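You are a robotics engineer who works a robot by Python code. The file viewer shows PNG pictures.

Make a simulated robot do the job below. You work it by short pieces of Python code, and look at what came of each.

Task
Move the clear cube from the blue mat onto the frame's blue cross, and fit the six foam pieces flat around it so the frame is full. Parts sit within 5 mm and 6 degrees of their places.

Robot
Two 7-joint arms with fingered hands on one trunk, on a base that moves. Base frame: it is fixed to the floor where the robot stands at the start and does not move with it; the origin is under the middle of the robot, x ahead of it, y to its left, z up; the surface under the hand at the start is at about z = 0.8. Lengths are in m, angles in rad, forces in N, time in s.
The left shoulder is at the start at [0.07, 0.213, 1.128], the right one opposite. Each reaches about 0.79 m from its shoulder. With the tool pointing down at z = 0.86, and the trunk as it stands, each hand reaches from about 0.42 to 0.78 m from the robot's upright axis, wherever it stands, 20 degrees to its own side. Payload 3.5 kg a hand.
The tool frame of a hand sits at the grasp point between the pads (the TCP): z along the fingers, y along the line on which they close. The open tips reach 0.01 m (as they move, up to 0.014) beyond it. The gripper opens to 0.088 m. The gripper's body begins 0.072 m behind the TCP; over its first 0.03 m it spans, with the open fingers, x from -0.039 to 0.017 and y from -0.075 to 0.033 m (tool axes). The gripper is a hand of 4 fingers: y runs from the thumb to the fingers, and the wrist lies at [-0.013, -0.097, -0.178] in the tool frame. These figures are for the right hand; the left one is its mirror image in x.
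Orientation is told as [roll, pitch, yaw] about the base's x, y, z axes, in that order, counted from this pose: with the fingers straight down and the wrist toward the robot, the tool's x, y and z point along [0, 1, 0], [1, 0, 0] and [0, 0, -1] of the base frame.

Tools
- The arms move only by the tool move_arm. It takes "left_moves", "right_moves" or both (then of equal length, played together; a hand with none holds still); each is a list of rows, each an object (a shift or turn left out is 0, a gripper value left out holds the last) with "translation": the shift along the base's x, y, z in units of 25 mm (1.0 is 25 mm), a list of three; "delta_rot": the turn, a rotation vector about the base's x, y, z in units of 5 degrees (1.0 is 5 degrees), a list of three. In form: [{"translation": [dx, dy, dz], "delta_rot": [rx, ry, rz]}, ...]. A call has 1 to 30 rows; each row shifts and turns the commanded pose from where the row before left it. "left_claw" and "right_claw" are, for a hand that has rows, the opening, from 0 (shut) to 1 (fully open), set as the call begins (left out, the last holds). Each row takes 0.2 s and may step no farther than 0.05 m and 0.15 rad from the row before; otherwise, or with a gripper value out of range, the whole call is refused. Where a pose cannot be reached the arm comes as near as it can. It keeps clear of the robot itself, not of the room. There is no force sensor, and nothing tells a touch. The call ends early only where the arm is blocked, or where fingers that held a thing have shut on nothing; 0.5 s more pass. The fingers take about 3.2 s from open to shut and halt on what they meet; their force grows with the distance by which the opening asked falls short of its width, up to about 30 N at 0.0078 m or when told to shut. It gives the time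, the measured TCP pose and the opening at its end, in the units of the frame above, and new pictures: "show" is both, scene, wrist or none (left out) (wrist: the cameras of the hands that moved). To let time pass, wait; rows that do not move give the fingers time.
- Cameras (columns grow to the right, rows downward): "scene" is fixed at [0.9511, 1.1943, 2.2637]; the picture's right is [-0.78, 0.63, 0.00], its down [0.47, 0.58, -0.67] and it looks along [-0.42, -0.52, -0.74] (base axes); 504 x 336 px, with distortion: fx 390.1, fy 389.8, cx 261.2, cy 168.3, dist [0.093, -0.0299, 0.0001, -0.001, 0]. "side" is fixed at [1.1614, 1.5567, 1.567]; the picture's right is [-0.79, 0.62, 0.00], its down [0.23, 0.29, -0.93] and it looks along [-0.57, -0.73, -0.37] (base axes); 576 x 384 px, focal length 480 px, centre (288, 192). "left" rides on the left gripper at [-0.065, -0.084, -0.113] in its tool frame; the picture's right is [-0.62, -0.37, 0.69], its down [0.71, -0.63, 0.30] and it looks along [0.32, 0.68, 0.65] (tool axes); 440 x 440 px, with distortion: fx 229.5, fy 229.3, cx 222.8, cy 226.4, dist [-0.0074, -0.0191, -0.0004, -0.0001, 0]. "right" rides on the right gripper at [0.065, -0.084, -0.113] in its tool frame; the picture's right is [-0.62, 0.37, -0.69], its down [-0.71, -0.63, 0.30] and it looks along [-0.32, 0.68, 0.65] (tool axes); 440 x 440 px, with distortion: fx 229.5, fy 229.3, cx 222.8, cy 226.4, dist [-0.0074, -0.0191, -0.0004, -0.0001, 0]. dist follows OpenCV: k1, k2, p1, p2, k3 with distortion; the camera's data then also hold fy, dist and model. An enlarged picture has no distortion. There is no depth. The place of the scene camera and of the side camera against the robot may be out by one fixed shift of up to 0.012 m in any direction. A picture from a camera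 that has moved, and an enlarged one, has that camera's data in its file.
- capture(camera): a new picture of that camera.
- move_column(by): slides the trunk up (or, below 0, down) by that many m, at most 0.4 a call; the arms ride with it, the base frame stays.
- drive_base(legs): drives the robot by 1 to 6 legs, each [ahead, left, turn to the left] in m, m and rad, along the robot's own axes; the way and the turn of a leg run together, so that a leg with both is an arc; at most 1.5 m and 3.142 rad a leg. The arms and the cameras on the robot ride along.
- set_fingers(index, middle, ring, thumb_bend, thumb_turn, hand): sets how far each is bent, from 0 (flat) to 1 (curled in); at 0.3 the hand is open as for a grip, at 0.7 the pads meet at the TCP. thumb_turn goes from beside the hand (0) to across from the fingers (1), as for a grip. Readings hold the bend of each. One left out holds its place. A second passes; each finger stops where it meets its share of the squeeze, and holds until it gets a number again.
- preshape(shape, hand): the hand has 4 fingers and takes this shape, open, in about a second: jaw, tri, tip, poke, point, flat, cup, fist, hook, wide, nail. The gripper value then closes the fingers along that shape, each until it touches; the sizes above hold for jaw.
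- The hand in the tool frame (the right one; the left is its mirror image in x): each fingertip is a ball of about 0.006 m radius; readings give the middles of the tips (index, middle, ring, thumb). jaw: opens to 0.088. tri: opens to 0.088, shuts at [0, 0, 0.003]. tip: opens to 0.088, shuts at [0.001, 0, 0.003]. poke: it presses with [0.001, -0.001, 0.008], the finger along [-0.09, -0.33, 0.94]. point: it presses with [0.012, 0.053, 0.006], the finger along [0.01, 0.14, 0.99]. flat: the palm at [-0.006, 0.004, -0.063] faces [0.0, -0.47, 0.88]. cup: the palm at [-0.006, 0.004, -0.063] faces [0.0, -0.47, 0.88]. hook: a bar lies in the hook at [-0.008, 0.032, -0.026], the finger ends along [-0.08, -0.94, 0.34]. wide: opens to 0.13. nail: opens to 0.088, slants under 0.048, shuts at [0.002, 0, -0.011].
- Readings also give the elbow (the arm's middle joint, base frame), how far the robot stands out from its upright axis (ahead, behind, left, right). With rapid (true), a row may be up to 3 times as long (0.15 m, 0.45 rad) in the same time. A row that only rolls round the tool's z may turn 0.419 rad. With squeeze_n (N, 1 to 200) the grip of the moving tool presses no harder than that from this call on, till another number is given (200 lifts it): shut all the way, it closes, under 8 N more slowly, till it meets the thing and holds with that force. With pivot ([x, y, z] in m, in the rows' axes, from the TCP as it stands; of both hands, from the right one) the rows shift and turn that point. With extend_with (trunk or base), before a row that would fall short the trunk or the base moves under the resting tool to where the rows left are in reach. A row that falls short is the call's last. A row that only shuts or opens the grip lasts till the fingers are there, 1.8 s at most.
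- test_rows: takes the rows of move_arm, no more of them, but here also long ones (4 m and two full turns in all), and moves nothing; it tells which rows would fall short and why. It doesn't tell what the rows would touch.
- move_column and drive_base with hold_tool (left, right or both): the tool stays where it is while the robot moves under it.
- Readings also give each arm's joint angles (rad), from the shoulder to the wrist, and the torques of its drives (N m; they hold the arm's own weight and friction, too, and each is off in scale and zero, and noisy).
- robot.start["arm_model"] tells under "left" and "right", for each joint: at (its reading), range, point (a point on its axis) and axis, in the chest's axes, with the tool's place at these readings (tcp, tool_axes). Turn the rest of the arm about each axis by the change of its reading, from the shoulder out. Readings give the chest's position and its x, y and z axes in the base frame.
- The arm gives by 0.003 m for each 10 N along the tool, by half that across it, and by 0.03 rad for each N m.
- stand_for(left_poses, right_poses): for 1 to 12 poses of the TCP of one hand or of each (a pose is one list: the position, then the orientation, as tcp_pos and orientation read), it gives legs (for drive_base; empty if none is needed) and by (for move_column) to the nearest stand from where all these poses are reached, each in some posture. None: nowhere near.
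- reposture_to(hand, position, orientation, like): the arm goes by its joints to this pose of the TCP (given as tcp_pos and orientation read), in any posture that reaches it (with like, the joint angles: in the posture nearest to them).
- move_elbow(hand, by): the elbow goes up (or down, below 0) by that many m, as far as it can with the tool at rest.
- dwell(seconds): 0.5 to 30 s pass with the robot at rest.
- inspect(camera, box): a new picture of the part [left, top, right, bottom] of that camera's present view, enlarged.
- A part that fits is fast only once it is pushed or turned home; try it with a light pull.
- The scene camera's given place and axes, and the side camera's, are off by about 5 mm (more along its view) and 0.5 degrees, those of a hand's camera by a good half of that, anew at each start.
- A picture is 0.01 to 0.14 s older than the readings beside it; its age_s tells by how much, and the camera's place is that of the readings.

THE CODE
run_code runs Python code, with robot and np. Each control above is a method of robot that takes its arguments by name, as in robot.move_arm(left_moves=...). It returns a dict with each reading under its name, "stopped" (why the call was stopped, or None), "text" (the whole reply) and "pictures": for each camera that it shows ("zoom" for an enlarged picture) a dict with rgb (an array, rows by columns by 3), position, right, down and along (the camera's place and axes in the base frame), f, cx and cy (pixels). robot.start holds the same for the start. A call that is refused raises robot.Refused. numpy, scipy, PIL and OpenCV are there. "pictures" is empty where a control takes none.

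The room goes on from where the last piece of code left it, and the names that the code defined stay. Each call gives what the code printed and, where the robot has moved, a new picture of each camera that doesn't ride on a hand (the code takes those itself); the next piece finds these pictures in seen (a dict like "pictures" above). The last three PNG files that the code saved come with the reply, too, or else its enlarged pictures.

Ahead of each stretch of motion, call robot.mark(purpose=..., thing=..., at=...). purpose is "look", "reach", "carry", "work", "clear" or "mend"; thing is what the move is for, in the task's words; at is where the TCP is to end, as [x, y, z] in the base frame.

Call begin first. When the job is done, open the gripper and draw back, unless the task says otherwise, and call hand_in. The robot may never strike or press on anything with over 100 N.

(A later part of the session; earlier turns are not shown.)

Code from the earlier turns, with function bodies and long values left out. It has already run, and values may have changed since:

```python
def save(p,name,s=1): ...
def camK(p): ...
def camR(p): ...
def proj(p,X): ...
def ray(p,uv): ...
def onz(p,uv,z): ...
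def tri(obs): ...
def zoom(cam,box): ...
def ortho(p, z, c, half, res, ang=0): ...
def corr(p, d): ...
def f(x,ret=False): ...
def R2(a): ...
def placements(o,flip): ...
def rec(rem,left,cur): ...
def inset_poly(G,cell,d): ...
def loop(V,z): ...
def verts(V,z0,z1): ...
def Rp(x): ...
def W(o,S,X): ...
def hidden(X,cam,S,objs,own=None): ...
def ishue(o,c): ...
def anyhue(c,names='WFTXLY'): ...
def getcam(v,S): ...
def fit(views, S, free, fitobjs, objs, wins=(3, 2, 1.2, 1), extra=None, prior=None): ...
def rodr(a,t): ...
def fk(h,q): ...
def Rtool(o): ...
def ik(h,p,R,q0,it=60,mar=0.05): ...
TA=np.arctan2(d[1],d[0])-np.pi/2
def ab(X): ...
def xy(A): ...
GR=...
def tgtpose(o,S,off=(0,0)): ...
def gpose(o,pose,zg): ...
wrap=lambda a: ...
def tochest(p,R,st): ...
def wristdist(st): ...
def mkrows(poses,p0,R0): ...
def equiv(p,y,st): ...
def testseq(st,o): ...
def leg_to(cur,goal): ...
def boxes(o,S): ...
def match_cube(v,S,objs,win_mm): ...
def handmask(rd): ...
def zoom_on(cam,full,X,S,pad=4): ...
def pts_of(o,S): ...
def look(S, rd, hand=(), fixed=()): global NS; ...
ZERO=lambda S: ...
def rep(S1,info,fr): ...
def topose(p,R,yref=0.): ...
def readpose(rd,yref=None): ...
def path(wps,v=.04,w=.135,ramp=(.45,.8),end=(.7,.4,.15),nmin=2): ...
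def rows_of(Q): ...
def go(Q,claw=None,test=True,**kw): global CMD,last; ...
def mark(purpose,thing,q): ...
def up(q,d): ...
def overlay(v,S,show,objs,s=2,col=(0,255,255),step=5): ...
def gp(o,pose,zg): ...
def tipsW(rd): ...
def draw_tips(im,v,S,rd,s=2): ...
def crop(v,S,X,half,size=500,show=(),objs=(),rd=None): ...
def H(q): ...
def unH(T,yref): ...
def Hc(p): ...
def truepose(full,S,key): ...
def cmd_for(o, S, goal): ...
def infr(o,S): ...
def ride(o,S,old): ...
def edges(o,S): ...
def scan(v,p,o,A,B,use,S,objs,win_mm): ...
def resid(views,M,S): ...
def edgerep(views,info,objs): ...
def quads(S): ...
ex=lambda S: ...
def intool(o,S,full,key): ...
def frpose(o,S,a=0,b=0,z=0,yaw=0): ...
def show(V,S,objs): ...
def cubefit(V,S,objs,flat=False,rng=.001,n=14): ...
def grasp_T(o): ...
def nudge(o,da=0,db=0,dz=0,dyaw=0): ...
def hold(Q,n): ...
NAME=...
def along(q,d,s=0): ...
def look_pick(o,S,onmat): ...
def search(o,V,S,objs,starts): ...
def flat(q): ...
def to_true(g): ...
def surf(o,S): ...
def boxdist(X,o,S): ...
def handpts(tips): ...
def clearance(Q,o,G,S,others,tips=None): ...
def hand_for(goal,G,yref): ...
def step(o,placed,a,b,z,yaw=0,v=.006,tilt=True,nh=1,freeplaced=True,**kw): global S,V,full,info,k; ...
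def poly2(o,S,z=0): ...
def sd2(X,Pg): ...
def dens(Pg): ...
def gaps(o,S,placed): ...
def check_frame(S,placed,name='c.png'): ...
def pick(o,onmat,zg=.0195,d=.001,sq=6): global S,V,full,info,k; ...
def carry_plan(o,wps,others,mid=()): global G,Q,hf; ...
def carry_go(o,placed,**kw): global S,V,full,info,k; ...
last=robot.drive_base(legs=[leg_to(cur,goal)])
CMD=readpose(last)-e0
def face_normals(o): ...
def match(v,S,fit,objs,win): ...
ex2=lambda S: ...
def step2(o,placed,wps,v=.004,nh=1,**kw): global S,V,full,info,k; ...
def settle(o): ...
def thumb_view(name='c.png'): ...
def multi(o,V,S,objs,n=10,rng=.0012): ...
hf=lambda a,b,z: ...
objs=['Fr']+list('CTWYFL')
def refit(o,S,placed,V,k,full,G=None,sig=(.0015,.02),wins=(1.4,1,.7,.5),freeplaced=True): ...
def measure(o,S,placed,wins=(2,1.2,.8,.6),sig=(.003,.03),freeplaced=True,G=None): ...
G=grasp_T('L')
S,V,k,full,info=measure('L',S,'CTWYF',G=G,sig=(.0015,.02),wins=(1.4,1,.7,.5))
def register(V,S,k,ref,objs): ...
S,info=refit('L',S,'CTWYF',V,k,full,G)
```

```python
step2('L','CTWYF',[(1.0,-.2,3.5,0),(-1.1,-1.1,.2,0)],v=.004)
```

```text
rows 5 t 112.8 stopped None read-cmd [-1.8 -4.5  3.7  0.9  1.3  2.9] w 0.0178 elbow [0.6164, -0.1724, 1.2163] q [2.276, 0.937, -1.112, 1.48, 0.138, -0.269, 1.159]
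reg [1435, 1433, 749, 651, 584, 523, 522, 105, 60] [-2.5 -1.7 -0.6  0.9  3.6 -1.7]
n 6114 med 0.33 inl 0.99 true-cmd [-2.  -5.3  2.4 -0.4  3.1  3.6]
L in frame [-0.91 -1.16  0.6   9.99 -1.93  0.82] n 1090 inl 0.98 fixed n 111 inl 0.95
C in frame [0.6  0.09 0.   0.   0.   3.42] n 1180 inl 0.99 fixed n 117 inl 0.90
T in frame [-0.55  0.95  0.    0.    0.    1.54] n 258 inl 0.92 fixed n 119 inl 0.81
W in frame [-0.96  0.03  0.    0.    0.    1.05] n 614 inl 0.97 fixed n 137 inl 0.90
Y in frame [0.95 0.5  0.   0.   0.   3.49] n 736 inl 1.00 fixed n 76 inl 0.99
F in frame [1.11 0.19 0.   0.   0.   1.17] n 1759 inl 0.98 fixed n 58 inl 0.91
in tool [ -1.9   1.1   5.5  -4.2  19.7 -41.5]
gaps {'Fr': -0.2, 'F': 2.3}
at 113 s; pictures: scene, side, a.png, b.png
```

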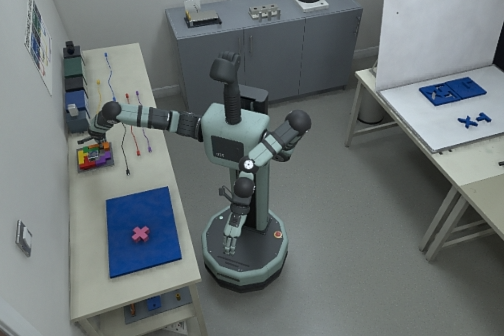

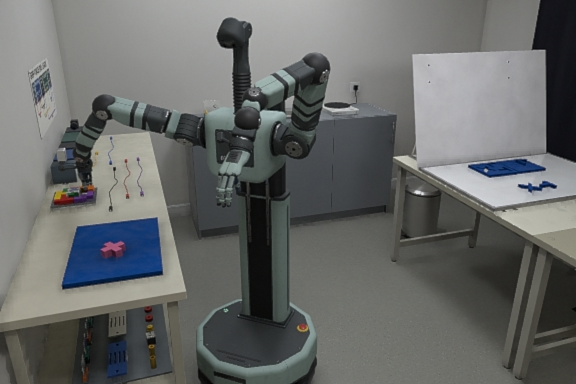

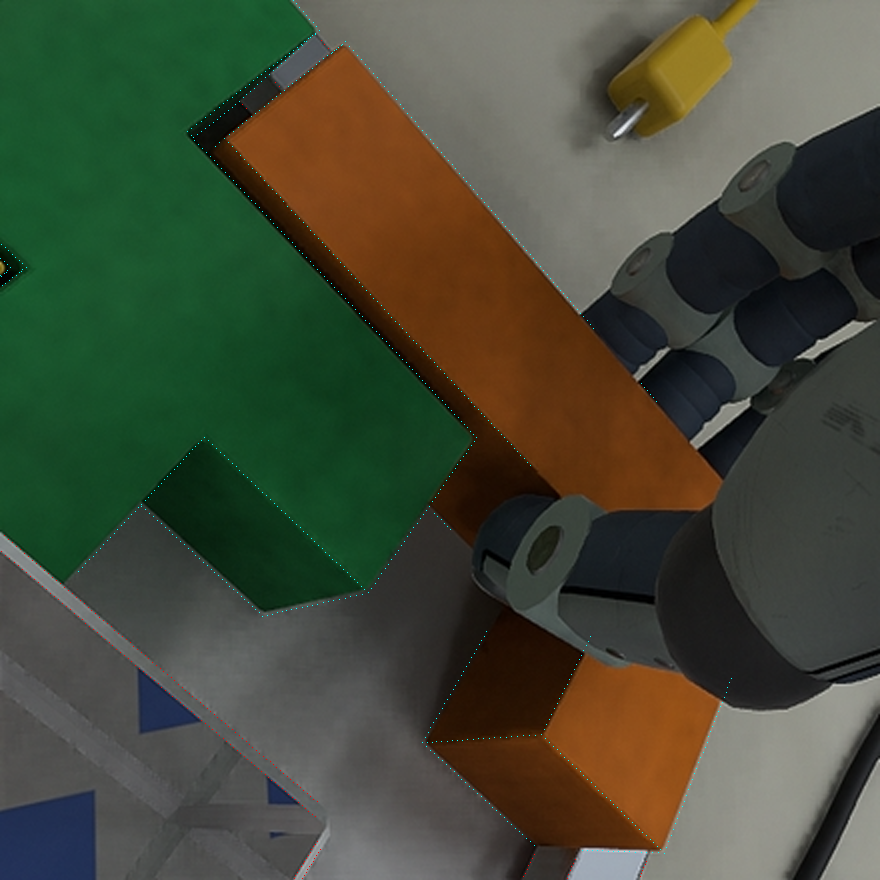

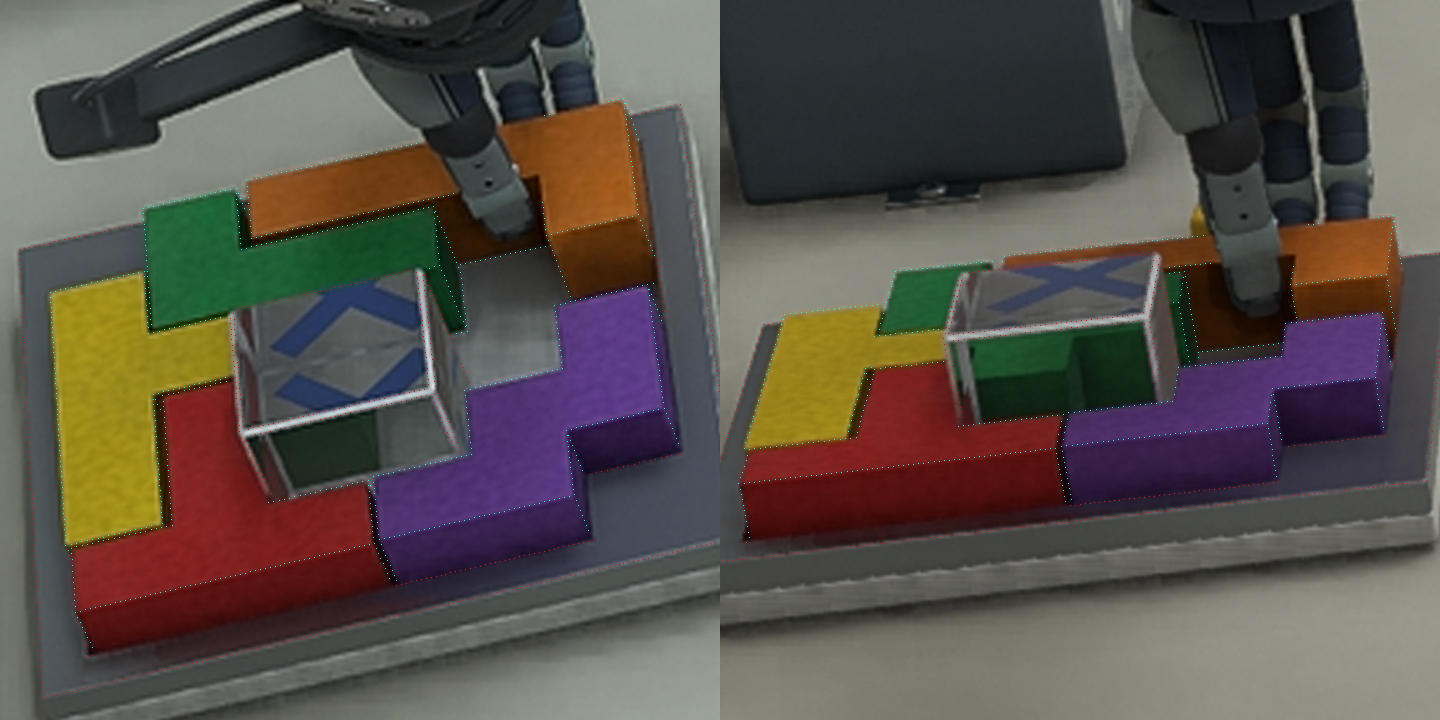

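```python
mark('clear',NAME['L'],up(CMD,.06))
go(np.array([CMD]),claw=.42,test=False);print(last['right_fingertips'])
S,V,k,full,info=measure('L',S,'CTWYF',sig=(.0015,.02),wins=(1.5,1,.7,.5));gaps('L',S,'CTWYF')
assert abs(infr('L',S)[2])<.001;settle('L')
GR['X']=((-.0345,-.012),-90,.071)
OFF=np.array([.003,.0035,-.0012,0,-.001,-.001])
o='X';g=along(gp(o,S[o],.021),.001);print(ab(g),np.degrees(g[5]-TA))
Q=path([up(CMD,.07),up(CMD,.11),up(g+OFF,.085),up(g+OFF,.022)],ramp=(.5,.9),w=.145)
print(len(Q));assert clearance(Q-OFF,None,None,S,['C','X'],tips=robot.start['right_fingertips'])>4
mark('reach',NAME[o],g)
go(Q,claw=1);print(last['right_fingertips'])
S,V,k,full,info=look_pick('X',S,'X')
S1=check_frame(S,'CTWYFL')
```

```text
rows 1 t 114.2 stopped None read-cmd [-2.8 -4.7  3.4  0.9  1.3  2.9] w 0.0352 elbow [0.6164, -0.1724, 1.2163] q [2.278, 0.937, -1.115, 1.484, 0.136, -0.267, 1.159]
[[0.0049, 0.0248, 0.004], [-0.0087, 0.0235, 0.004], [-0.023, 0.0253, -0.0004], [0.0, -0.0249, 0.0019]]
reg [1544, 936, 726, 706, 690, 132, 123, 61, 59] [-0.2 -2.9 -0.3 -0.7  0.5 -0.3]
n 6197 med 0.32 inl 0.99 true-cmd [-3.3 -5.8  2.5 -1.   3.2  3.1]
L in frame [-0.89 -1.2  -0.08  2.09 -0.19  1.42] n 1114 inl 0.99 fixed n 102 inl 0.92
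C in frame [0.6  0.09 0.   0.   0.   3.72] n 1155 inl 0.98 fixed n 117 inl 0.91
T in frame [-0.54  0.95  0.    0.    0.    1.74] n 242 inl 0.91 fixed n 119 inl 0.81
W in frame [-0.97  0.02  0.    0.    0.    1.68] n 634 inl 0.96 fixed n 137 inl 0.91
Y in frame [0.94 0.5  0.   0.   0.   3.75] n 745 inl 1.00 fixed n 76 inl 0.95
F in frame [1.12 0.18 0.   0.   0.   1.18] n 1803 inl 0.97 fixed n 58 inl 0.90
in tool [ -2.9   2.3   4.7  -6.4  12.4 -40.4]
gaps {'Fr': -0.25, 'F': 2.31}
[0.65263691 0.41548725] -57.70318536574863
21
clearance (hand, piece) mm {'C': (13.6, 999.0), 'X': (15.1, 999.0)}
rows 21 t 119.4 stopped None read-cmd [-2.7 -3.6  1.5 -2.7  4.5  4.9] w 0.0858 elbow [0.5589, 0.1719, 1.2606] q [2.152, -0.244, 0.009, 1.604, 0.613, -0.796, 1.728]
[[0.0046, 0.0491, 0.0025], [-0.0104, 0.0493, 0.0032], [-0.0228, 0.0502, 0.0001], [0.0001, -0.0502, 0.0015]]
n 1204 med 0.33 inl 0.92 true-cmd [-2.4 -4.   0.4 -1.4  3.6  2.1] moved [ 0.   0.2  0.2 -1.   4.3 -1.6] in tool [ -1.8  -0.3 -18.   -1.6   0.8  -2.7]
T flat [-0.53  1.14  1.74] free [ -0.7   0.8   0.4 -13.4   0.6  -2.6]
W flat [-0.95  0.08  4.35] free [-0.9  0.2  0.2 -5.9 -5.   4.9]
Y flat [1.12 0.42 3.54] free [ 1.2  0.3 -0.1  0.3 -1.4  3.7]
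F flat [1.01 0.2  3.71] free [ 1.1 -0.1 -0.2 -0.2 -2.2  5.1]
L flat [-0.88 -1.1  -0.46] free [-0.8 -1.1 -0.   2.7 -1.5  1. ]
at 119 s; pictures: scene, side, a.png, b.png, c.png
```

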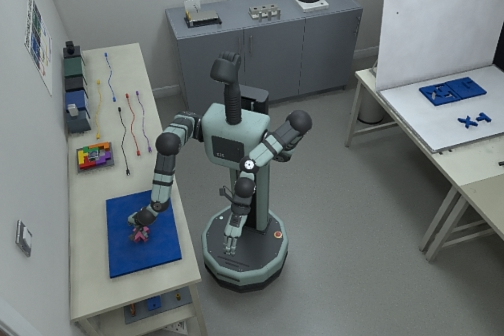

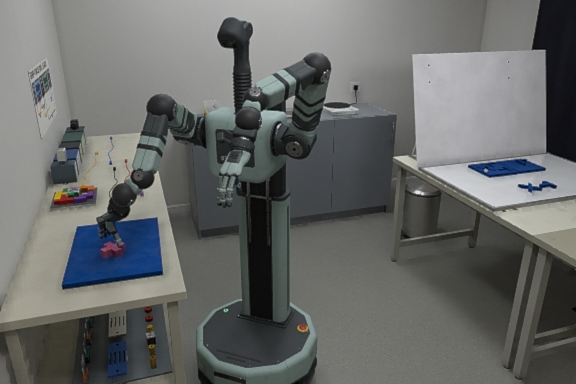

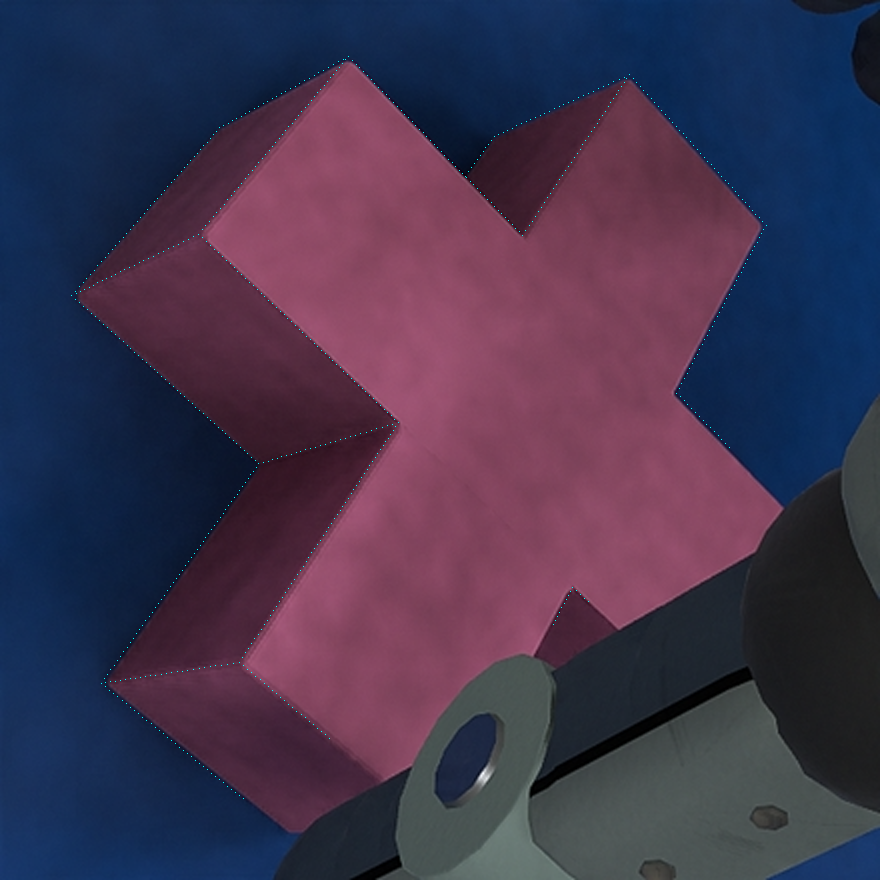

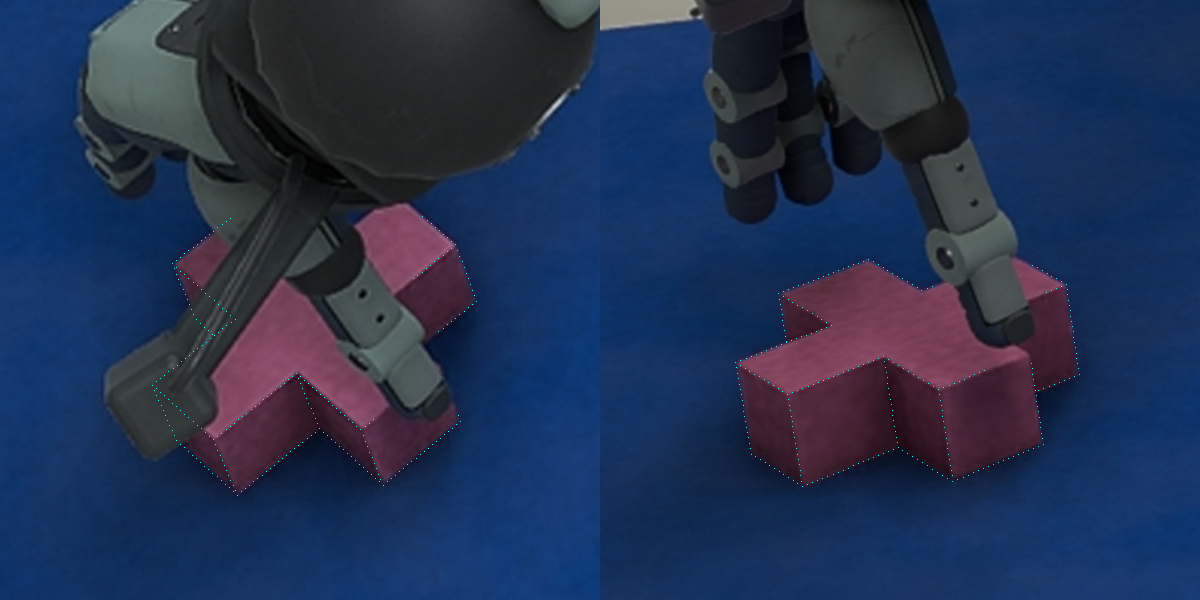

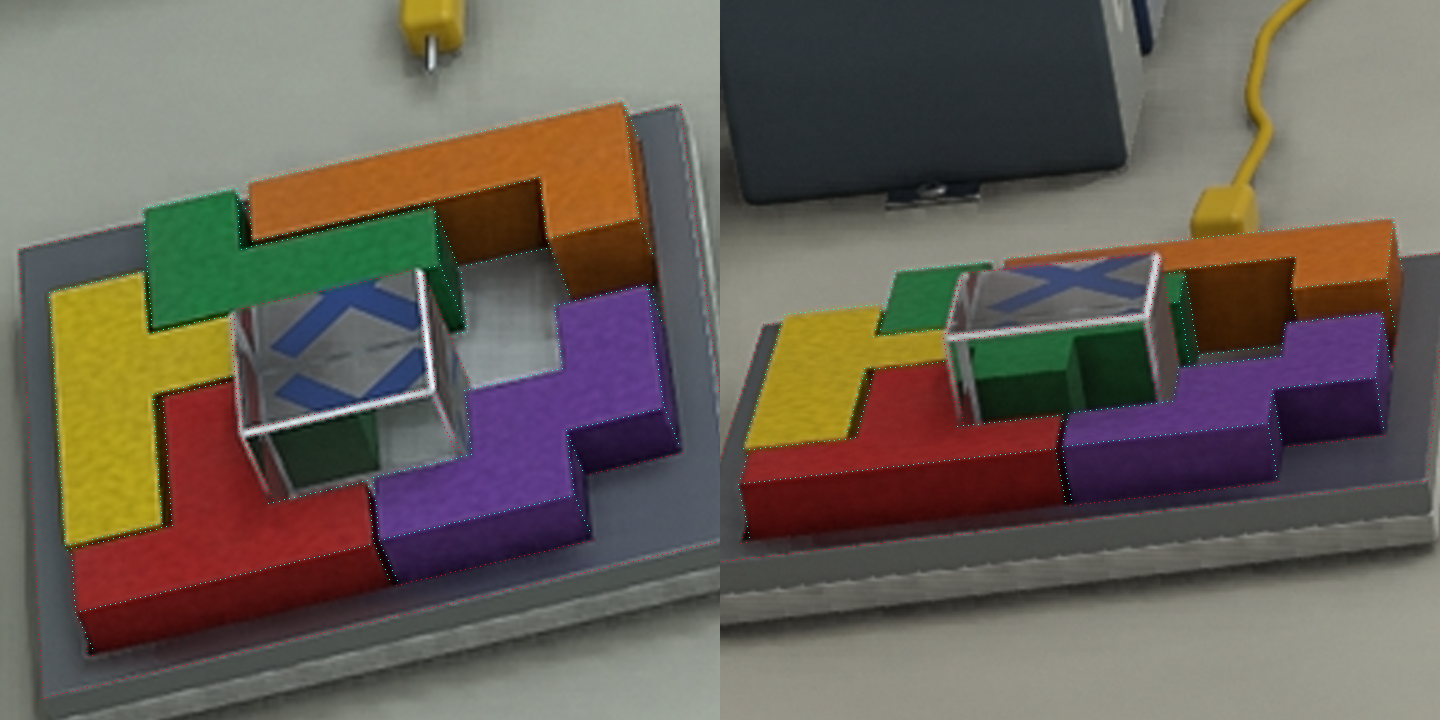

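```python
pick('X','X',zg=.021,d=.001,sq=8)
```

```text
rows 4 t 120.5 stopped None read-cmd [-1.8 -3.6  0.8 -3.8  7.8  7.1] w 0.0858 elbow [0.5636, 0.1736, 1.2473] q [2.096, -0.241, 0.009, 1.581, 0.614, -0.768, 1.747]
n 1109 med 0.35 inl 0.90 true-cmd [-2.5 -4.6  1.4 -2.4  6.4  4.6] moved [ 0.   0.   0.   2.   2.2 -0.6] in tool [-1.8  0.2  2.4 -1.9  3.1 -3.7]
rows 1 t 122.1 stopped None read-cmd [-1.8 -3.4  1.2 -3.4  5.9  7.1] w 0.0716 elbow [0.5636, 0.1736, 1.2473] q [2.096, -0.241, 0.009, 1.583, 0.614, -0.768, 1.747]
[[0.0048, 0.0368, 0.0044], [-0.0089, 0.038, 0.0035], [-0.0235, 0.0335, 0.0001], [0.0007, -0.0427, 0.0036]]
n 1040 med 0.35 inl 0.89 true-cmd [-2.7 -4.5  1.5 -3.   5.8  5.2] moved [-0.4  1.1 -0.1  3.8  1.4  7.6] in tool [-2.8  0.1  2.2 -3.   7.8  3.4]
at 122 s; pictures: scene, side, a.png, b.png
```

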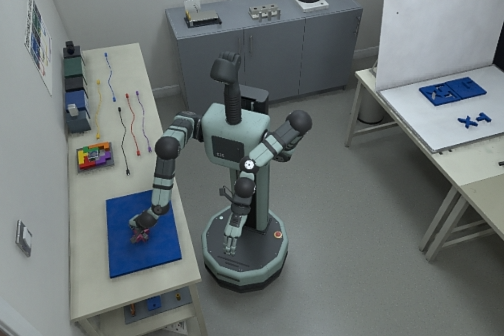

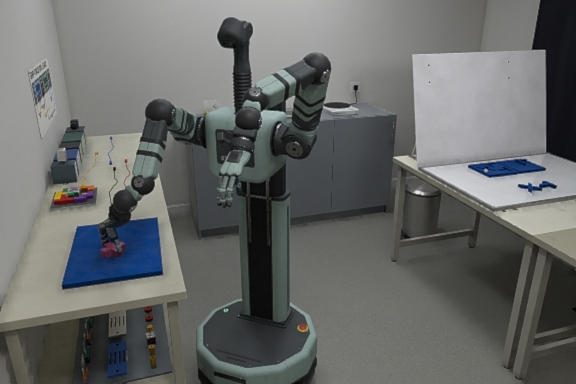

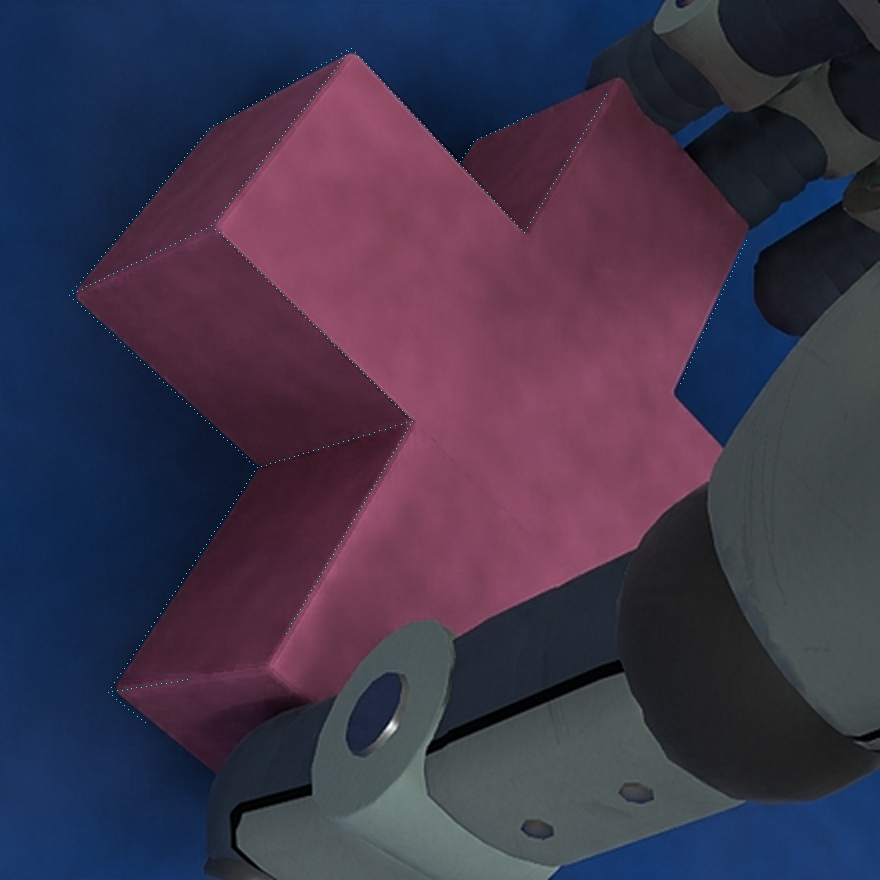

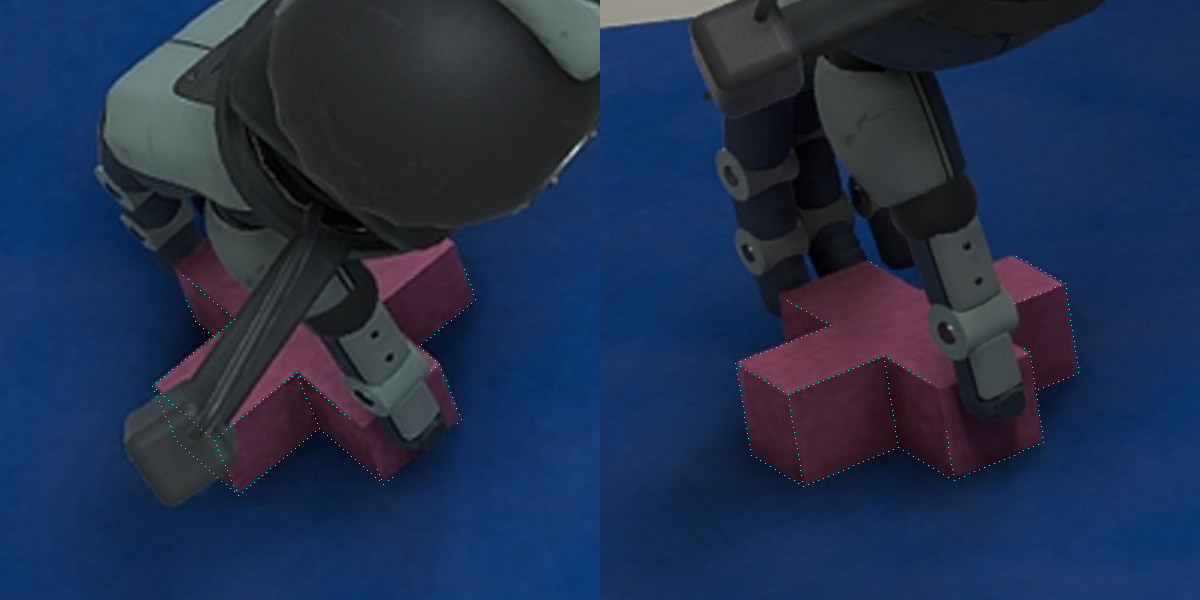

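```python
o='X';G=grasp_T(o);yr=S['Fr'][5]+np.radians(GR[o][1]);OFF=np.array([.003,.0055,-.0012,-.002,-.006,-.002])
hf=lambda a,b,z: hand_for(frpose(o,S,a,b,z),G,yr)+OFF
Q=path([up(CMD,.04),up(CMD,.07),hf(-.03,.03,.095),hf(-.009,-.010,.08),hf(-.006,-.007,.055),hf(-.005,-.005,.036)],w=.14,v=.04,ramp=(.3,.7),end=(.6,.3,.12))
assert clearance(Q-OFF,o,G,S,['Fr']+list('CTWYFL'))>4.5
carry_go('X','CTWYFL')
```

```text
clearance (hand, piece) mm {'Fr': (41.3, 27.2), 'C': (10.3, 5.9), 'W': (22.9, 12.0), 'F': (27.0, 12.0), 'L': (23.2, 12.0)}
rows 21 t 127.5 stopped None read-cmd [-2.  -3.6  0.6 -0.9  1.6  5.9] w 0.0686 elbow [0.597, -0.1632, 1.2616] q [2.525, 0.843, -1.051, 1.595, 0.436, -0.305, 1.072]
[[0.0055, 0.0372, 0.003], [-0.0092, 0.0381, 0.0028], [-0.0233, 0.0326, -0.0001], [-0.0007, -0.0423, 0.0026]]
reg [2082, 1160, 1110, 1094, 902, 233, 222, 162, 59] [-1.2 -2.7  0.9 -0.5  3.4 -2.2]
n 7781 med 0.45 inl 0.98 true-cmd [-1.4 -5.2  0.1  0.7  3.5  4.8]
X in frame [ -3.52  -4.12  35.52  -3.98 -19.35  23.82] n 1548 inl 0.98 fixed n 145 inl 0.81
C in frame [0.52 0.19 0.   0.   0.   2.58] n 1288 inl 0.98 fixed n 116 inl 0.94
T in frame [-0.52  1.01  0.    0.    0.   -0.13] n 825 inl 0.91 fixed n 119 inl 0.77
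W in frame [-0.83  0.08  0.    0.    0.    0.66] n 852 inl 0.97 fixed n 136 inl 0.88
Y in frame [0.9  0.5  0.   0.   0.   3.56] n 1208 inl 0.99 fixed n 76 inl 0.93
F in frame [ 1.05  0.23  0.    0.    0.   -0.31] n 934 inl 0.96 fixed n 30 inl 0.97
L in frame [-0.9  -1.    0.    0.    0.   -1.75] n 514 inl 0.98 fixed n 38 inl 0.95
in tool [-3.  -0.2  2.8 13.7  4.2 24.3]
gaps {'Fr': -2.78, 'C': 4.45, 'W': -2.54, 'F': -2.87, 'L': -2.88}
at 128 s; pictures: scene, side, a.png, b.png
```

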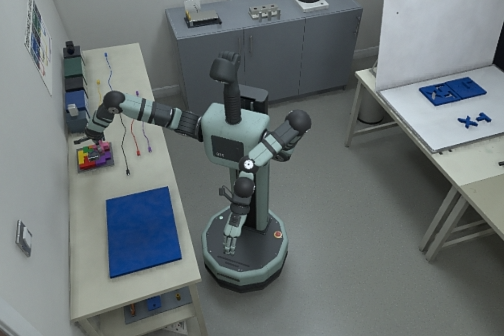

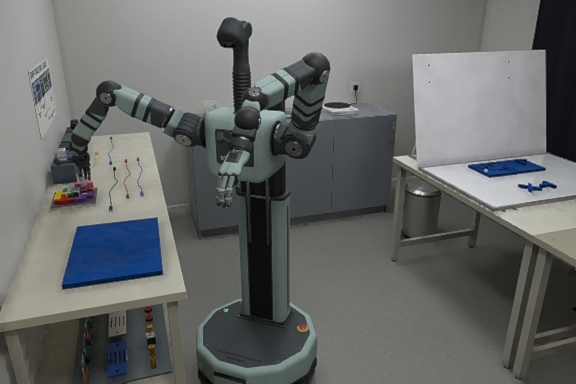

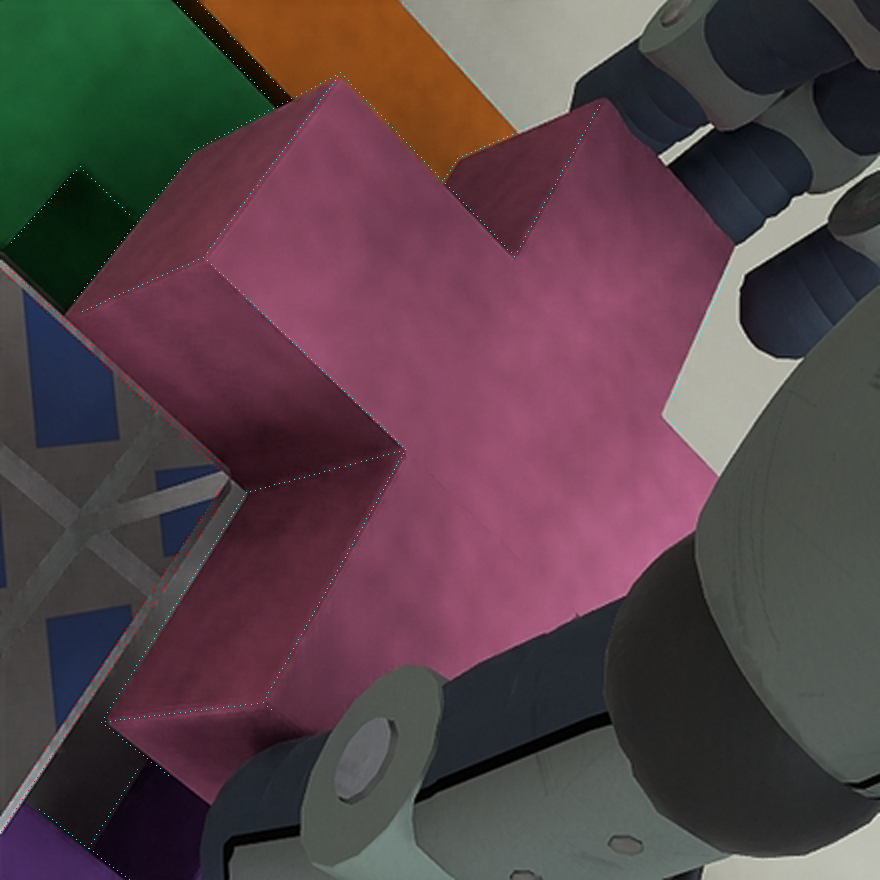

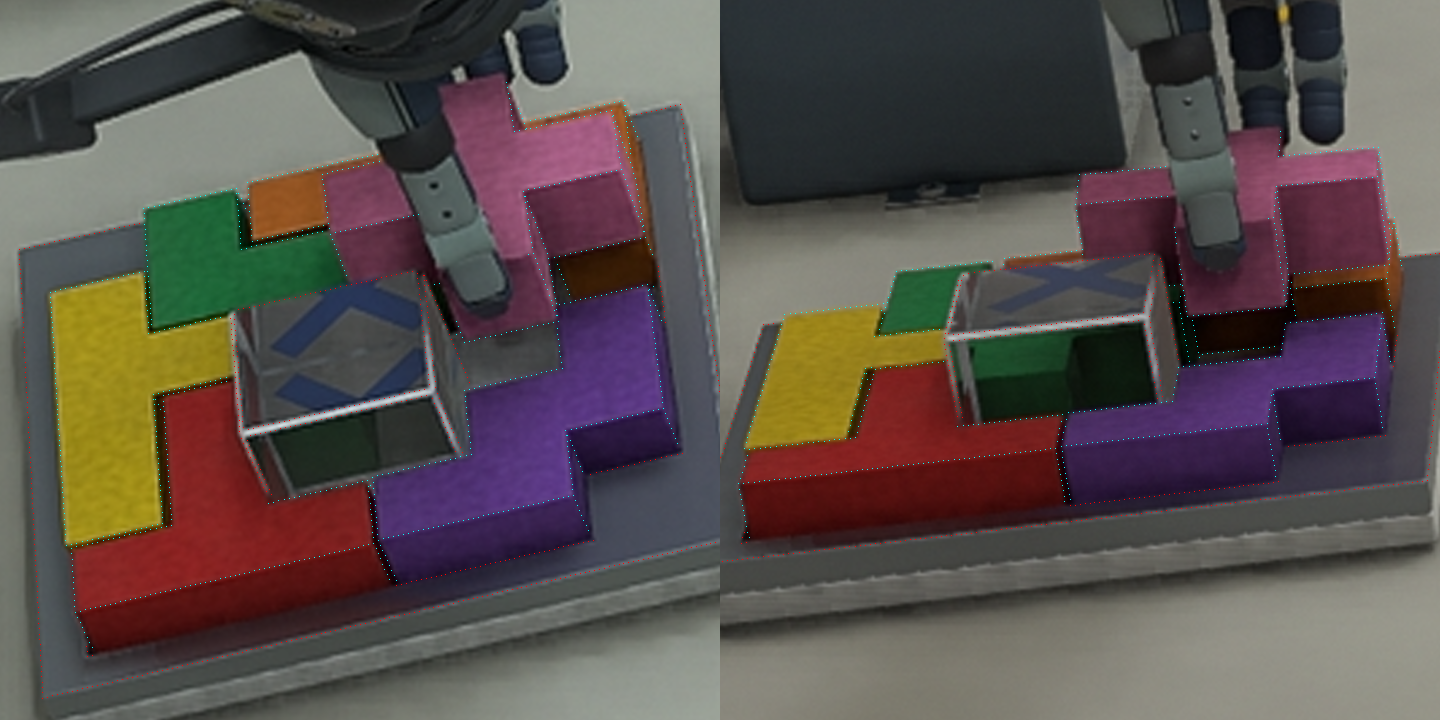

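```python
step2('X','CTWYFL',[(-.6,-.5,31,3),(-.1,-.1,26.8,0)],v=.005)
```

```text
rows 5 t 128.7 stopped None read-cmd [ 0.1 -4.9  1.9 -1.3  0.4  5.6] w 0.0676 elbow [0.6024, -0.1657, 1.255] q [2.487, 0.866, -1.007, 1.548, 0.457, -0.349, 1.082]
reg [1084, 1005, 833, 695, 649, 614, 201, 156, 42] [-1.2 -1.6 -0.4  0.3  0.6  1.3]
n 4875 med 0.38 inl 0.94 true-cmd [-2.6 -5.9  1.5  0.9 -3.7  5.1]
X in frame [ -0.23  -0.41  28.6    2.37 -18.86 -15.61] n 1061 inl 0.94 fixed n 113 inl 0.59
C in frame [0.82 0.12 0.   0.   0.   2.48] n 870 inl 0.86 fixed n 97 inl 0.87
T in frame [-0.55  0.95  0.    0.    0.   -0.44] n 503 inl 0.95 fixed n 120 inl 0.80
W in frame [-1.83  0.05  0.    0.    0.    1.08] n 761 inl 0.94 fixed n 135 inl 0.71
Y in frame [1.08 0.4  0.   0.   0.   1.3 ] n 429 inl 0.98 fixed n 79 inl 0.97
F in frame [ 0.9   0.25  0.    0.    0.   -0.53] n 367 inl 0.91 fixed n 29 inl 0.83
L in frame [-1.02 -0.76  0.    0.    0.   -5.36] n 400 inl 0.96 fixed n 38 inl 0.76
in tool [-3.6 -0.1  3.3 25.8  4.3  8.4]
gaps {'Fr': 0.6, 'C': 1.5, 'W': 0.88, 'F': -0.23, 'L': 1.2}
at 129 s; pictures: scene, side, a.png, b.png
```

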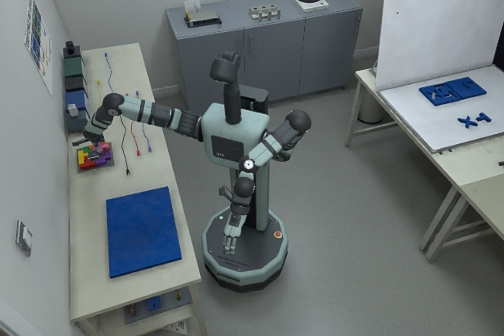

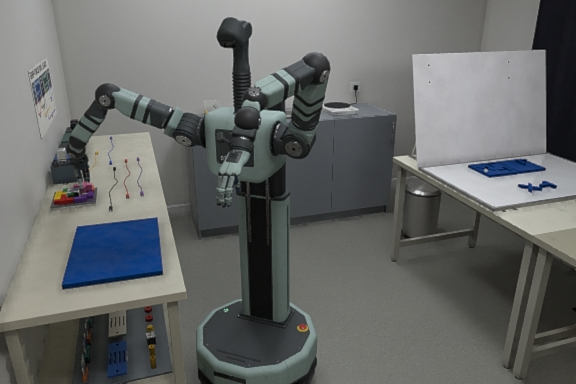

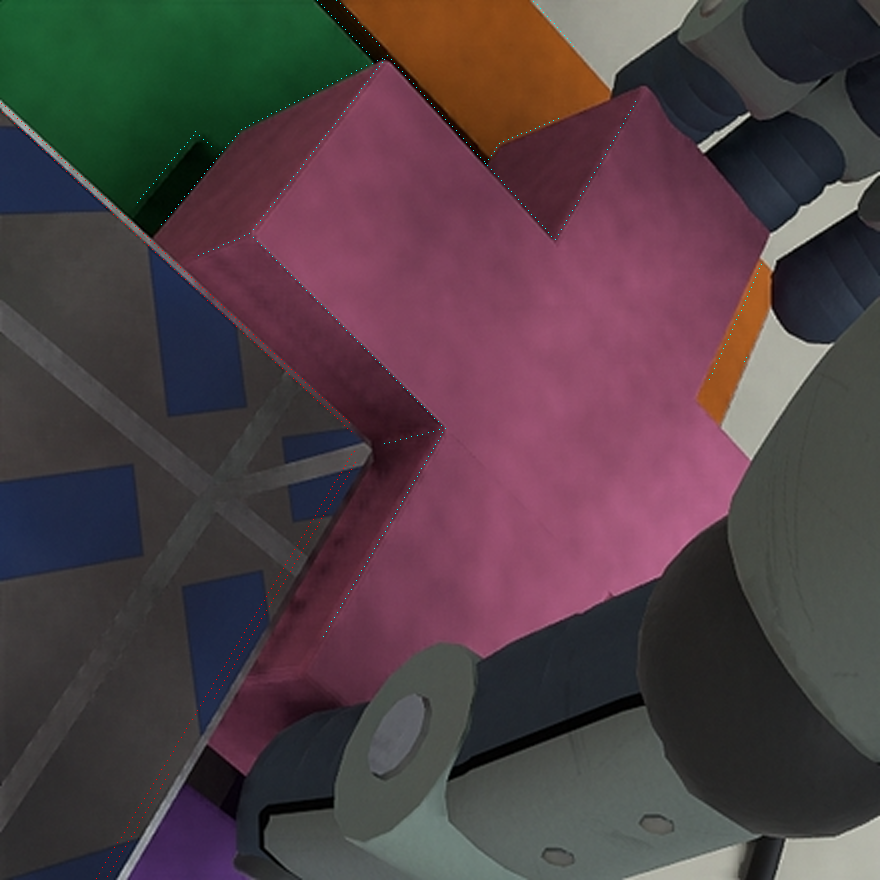

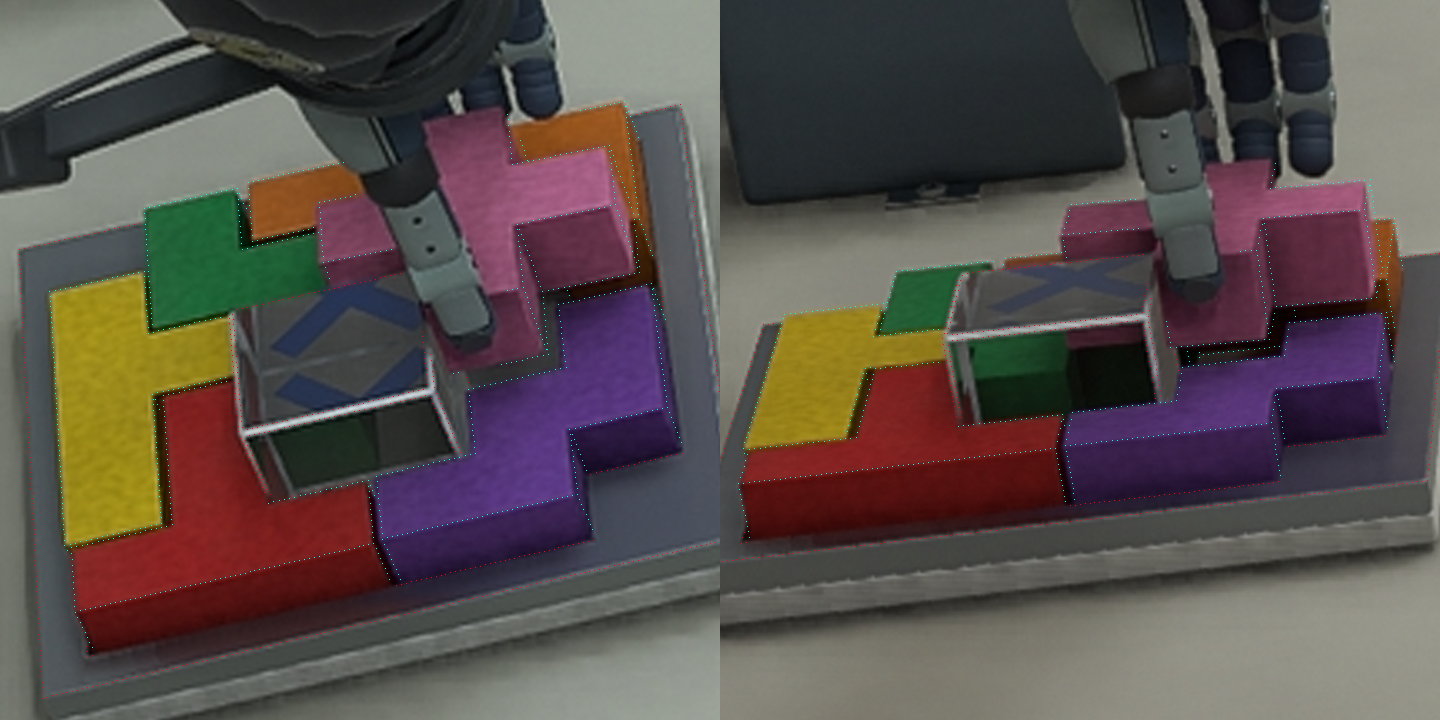

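```python
REF=dict(C=(.55,.14,0,3),T=(-.53,.97,0,1),W=(-.92,.06,0,1),Y=(.95,.48,0,3.5),F=(1.08,.2,0,.5),L=(-.89,-1.1,0,0))
KMEAN=np.array([-1.4,-2.5,0,-.1,3.4,-.7])*1e-3
def register(V,S,k,ref,objs):
    res=[];Vh=[v for v in V[1:6] if v['name']=='r'];Rc=camR(Vh[0]['p'])
    for da,db in[(0,0),(1,0),(-1,0),(0,1),(0,-1),(1,1),(-1,-1),(1,-1),(-1,1),(2,0),(-2,0)]:
        T=dict(S);T[k]=KMEAN+np.r_[Rc@np.r_[xy([da*.0012,db*.0012]),0],0,0,0]
        T,inf=fit(Vh,T,{k:[.002]*3+[.003]*3},ref,objs,wins=(2,1.6,1,.6),prior={k:KMEAN});res.append(((np.abs(inf['r'])<1.5).sum(),T))
    res.sort(reverse=True,key=lambda x:x[0]);print('reg',[int(r[0]) for r in res],(res[0][1][k]*1e3).round(1));return res[0][1]
G=grasp_T('X')
for p,w in REF.items(): S[p]=frpose(p,S,*(np.array(w)*1e-3))
objs=['Fr']+list('CTWYFLX')
S,info=refit('X',S,'CTWYFL',V,k,full,G);gaps('X',S,'CTWYFL');show(V,S,objs)
```

```text
reg [1894, 1893, 1893, 1893, 1893, 1893, 1892, 1889, 1838, 1105, 1019] [-1.7 -2.5 -0.7 -0.7  0.   0.4]
n 6675 med 0.39 inl 0.98 true-cmd [-1.6 -6.2  1.6  0.8 -1.6  5.2]
X in frame [  0.76  -0.47  28.57   2.68 -18.1  -15.2 ] n 1110 inl 0.97 fixed n 122 inl 0.84
C in frame [0.5  0.16 0.   0.   0.   2.92] n 1070 inl 0.96 fixed n 96 inl 0.96
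T in frame [-0.51  0.99  0.    0.    0.    0.02] n 881 inl 0.97 fixed n 119 inl 0.79
W in frame [-0.89  0.08  0.    0.    0.    1.  ] n 766 inl 0.97 fixed n 137 inl 0.89
Y in frame [0.93 0.46 0.   0.   0.   3.31] n 1130 inl 1.00 fixed n 76 inl 0.96
F in frame [ 1.06  0.23  0.    0.    0.   -0.31] n 789 inl 0.97 fixed n 29 inl 0.97
L in frame [-0.94 -0.91  0.    0.    0.   -2.96] n 459 inl 0.97 fixed n 38 inl 0.84
in tool [-3.5 -0.1  3.1 26.9  5.4  8.7]
gaps {'Fr': 1.59, 'C': 0.21, 'W': 0.99, 'F': -0.25, 'L': 1.29}
at 129 s; pictures: a.png, b.png
```

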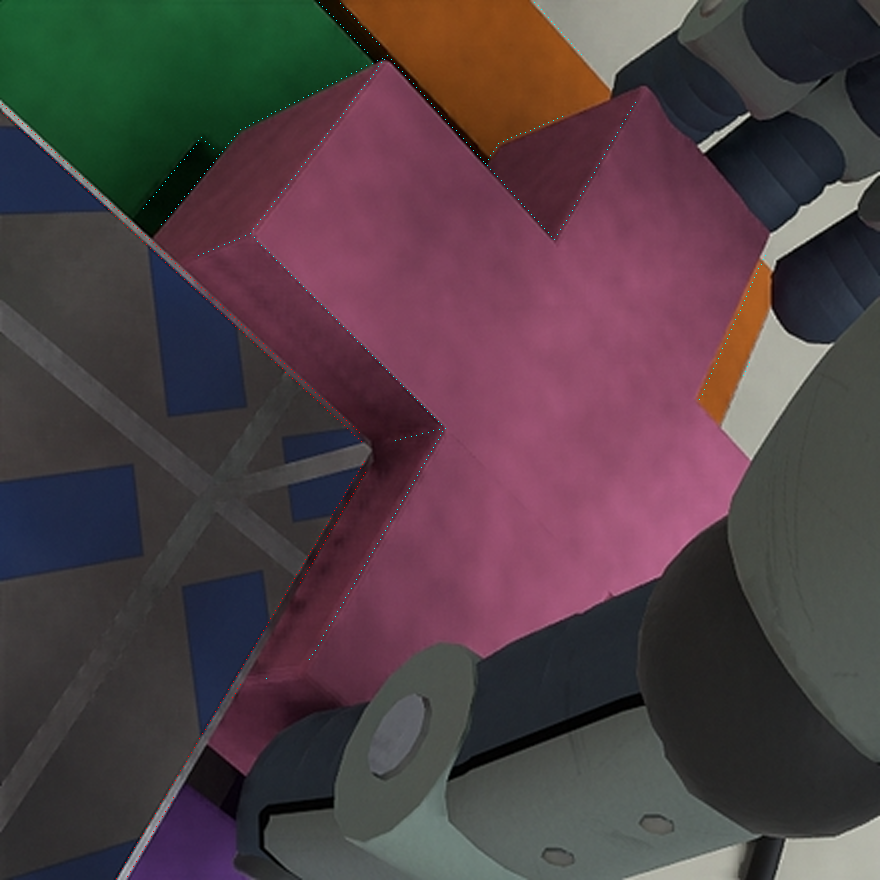

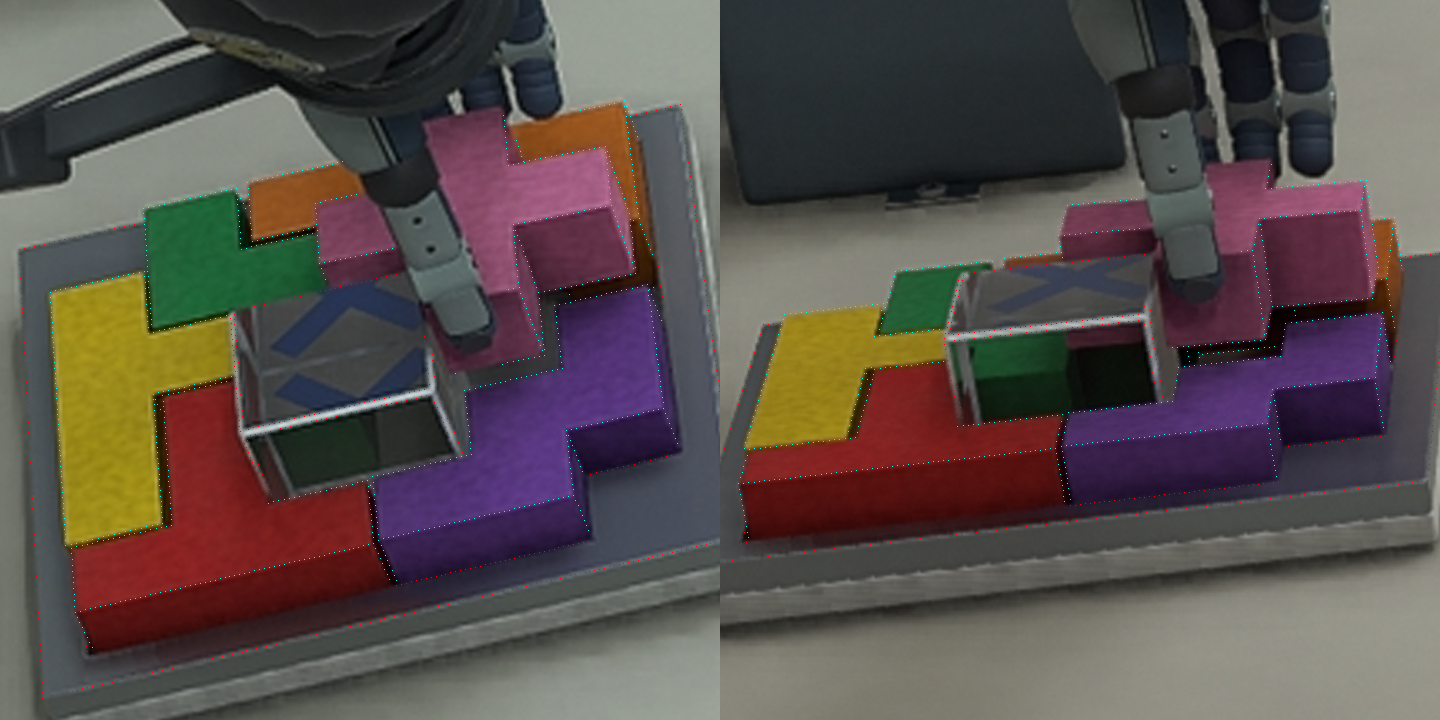

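```python
step('X','CTWYFL',.2,.3,25.3,yaw=-3,tilt=False,v=.004)
```

```text
rows 4 t 129.9 stopped None read-cmd [-0.5 -2.8  0.6  1.4 -1.7  3.5] w 0.0676 elbow [0.6036, -0.1674, 1.2533] q [2.478, 0.869, -0.997, 1.552, 0.457, -0.335, 1.082]
reg [1916, 1916, 1915, 1915, 1915, 1915, 1915, 1915, 1915, 1915, 1059] [-0.9 -2.9 -0.2 -0.7  0.3 -1. ]
n 6858 med 0.37 inl 0.97 true-cmd [-1.1 -5.2  0.9  0.1  0.8  2.6]
X in frame [  0.11   1.37  24.73   0.41 -12.68  -5.39] n 1072 inl 0.97 fixed n 111 inl 0.80
C in frame [0.46 0.23 0.   0.   0.   3.25] n 1136 inl 0.98 fixed n 99 inl 0.96
T in frame [-0.56  1.05  0.    0.    0.   -0.18] n 877 inl 0.85 fixed n 119 inl 0.79
W in frame [-0.86  0.33  0.    0.    0.   -1.91] n 739 inl 0.98 fixed n 113 inl 0.88
Y in frame [0.88 0.51 0.   0.   0.   3.79] n 1134 inl 1.00 fixed n 76 inl 0.88
F in frame [1.03 0.24 0.   0.   0.   0.24] n 847 inl 0.97 fixed n 30 inl 0.93
L in frame [-0.99 -1.03  0.    0.    0.   -1.17] n 538 inl 0.98 fixed n 35 inl 0.89
in tool [-3.6 -0.1  3.3 23.6  4.7  8.9]
gaps {'Fr': 1.05, 'C': -0.15, 'W': -0.17, 'F': 1.86, 'L': 1.89}
at 130 s; pictures: scene, side, a.png, b.png
```

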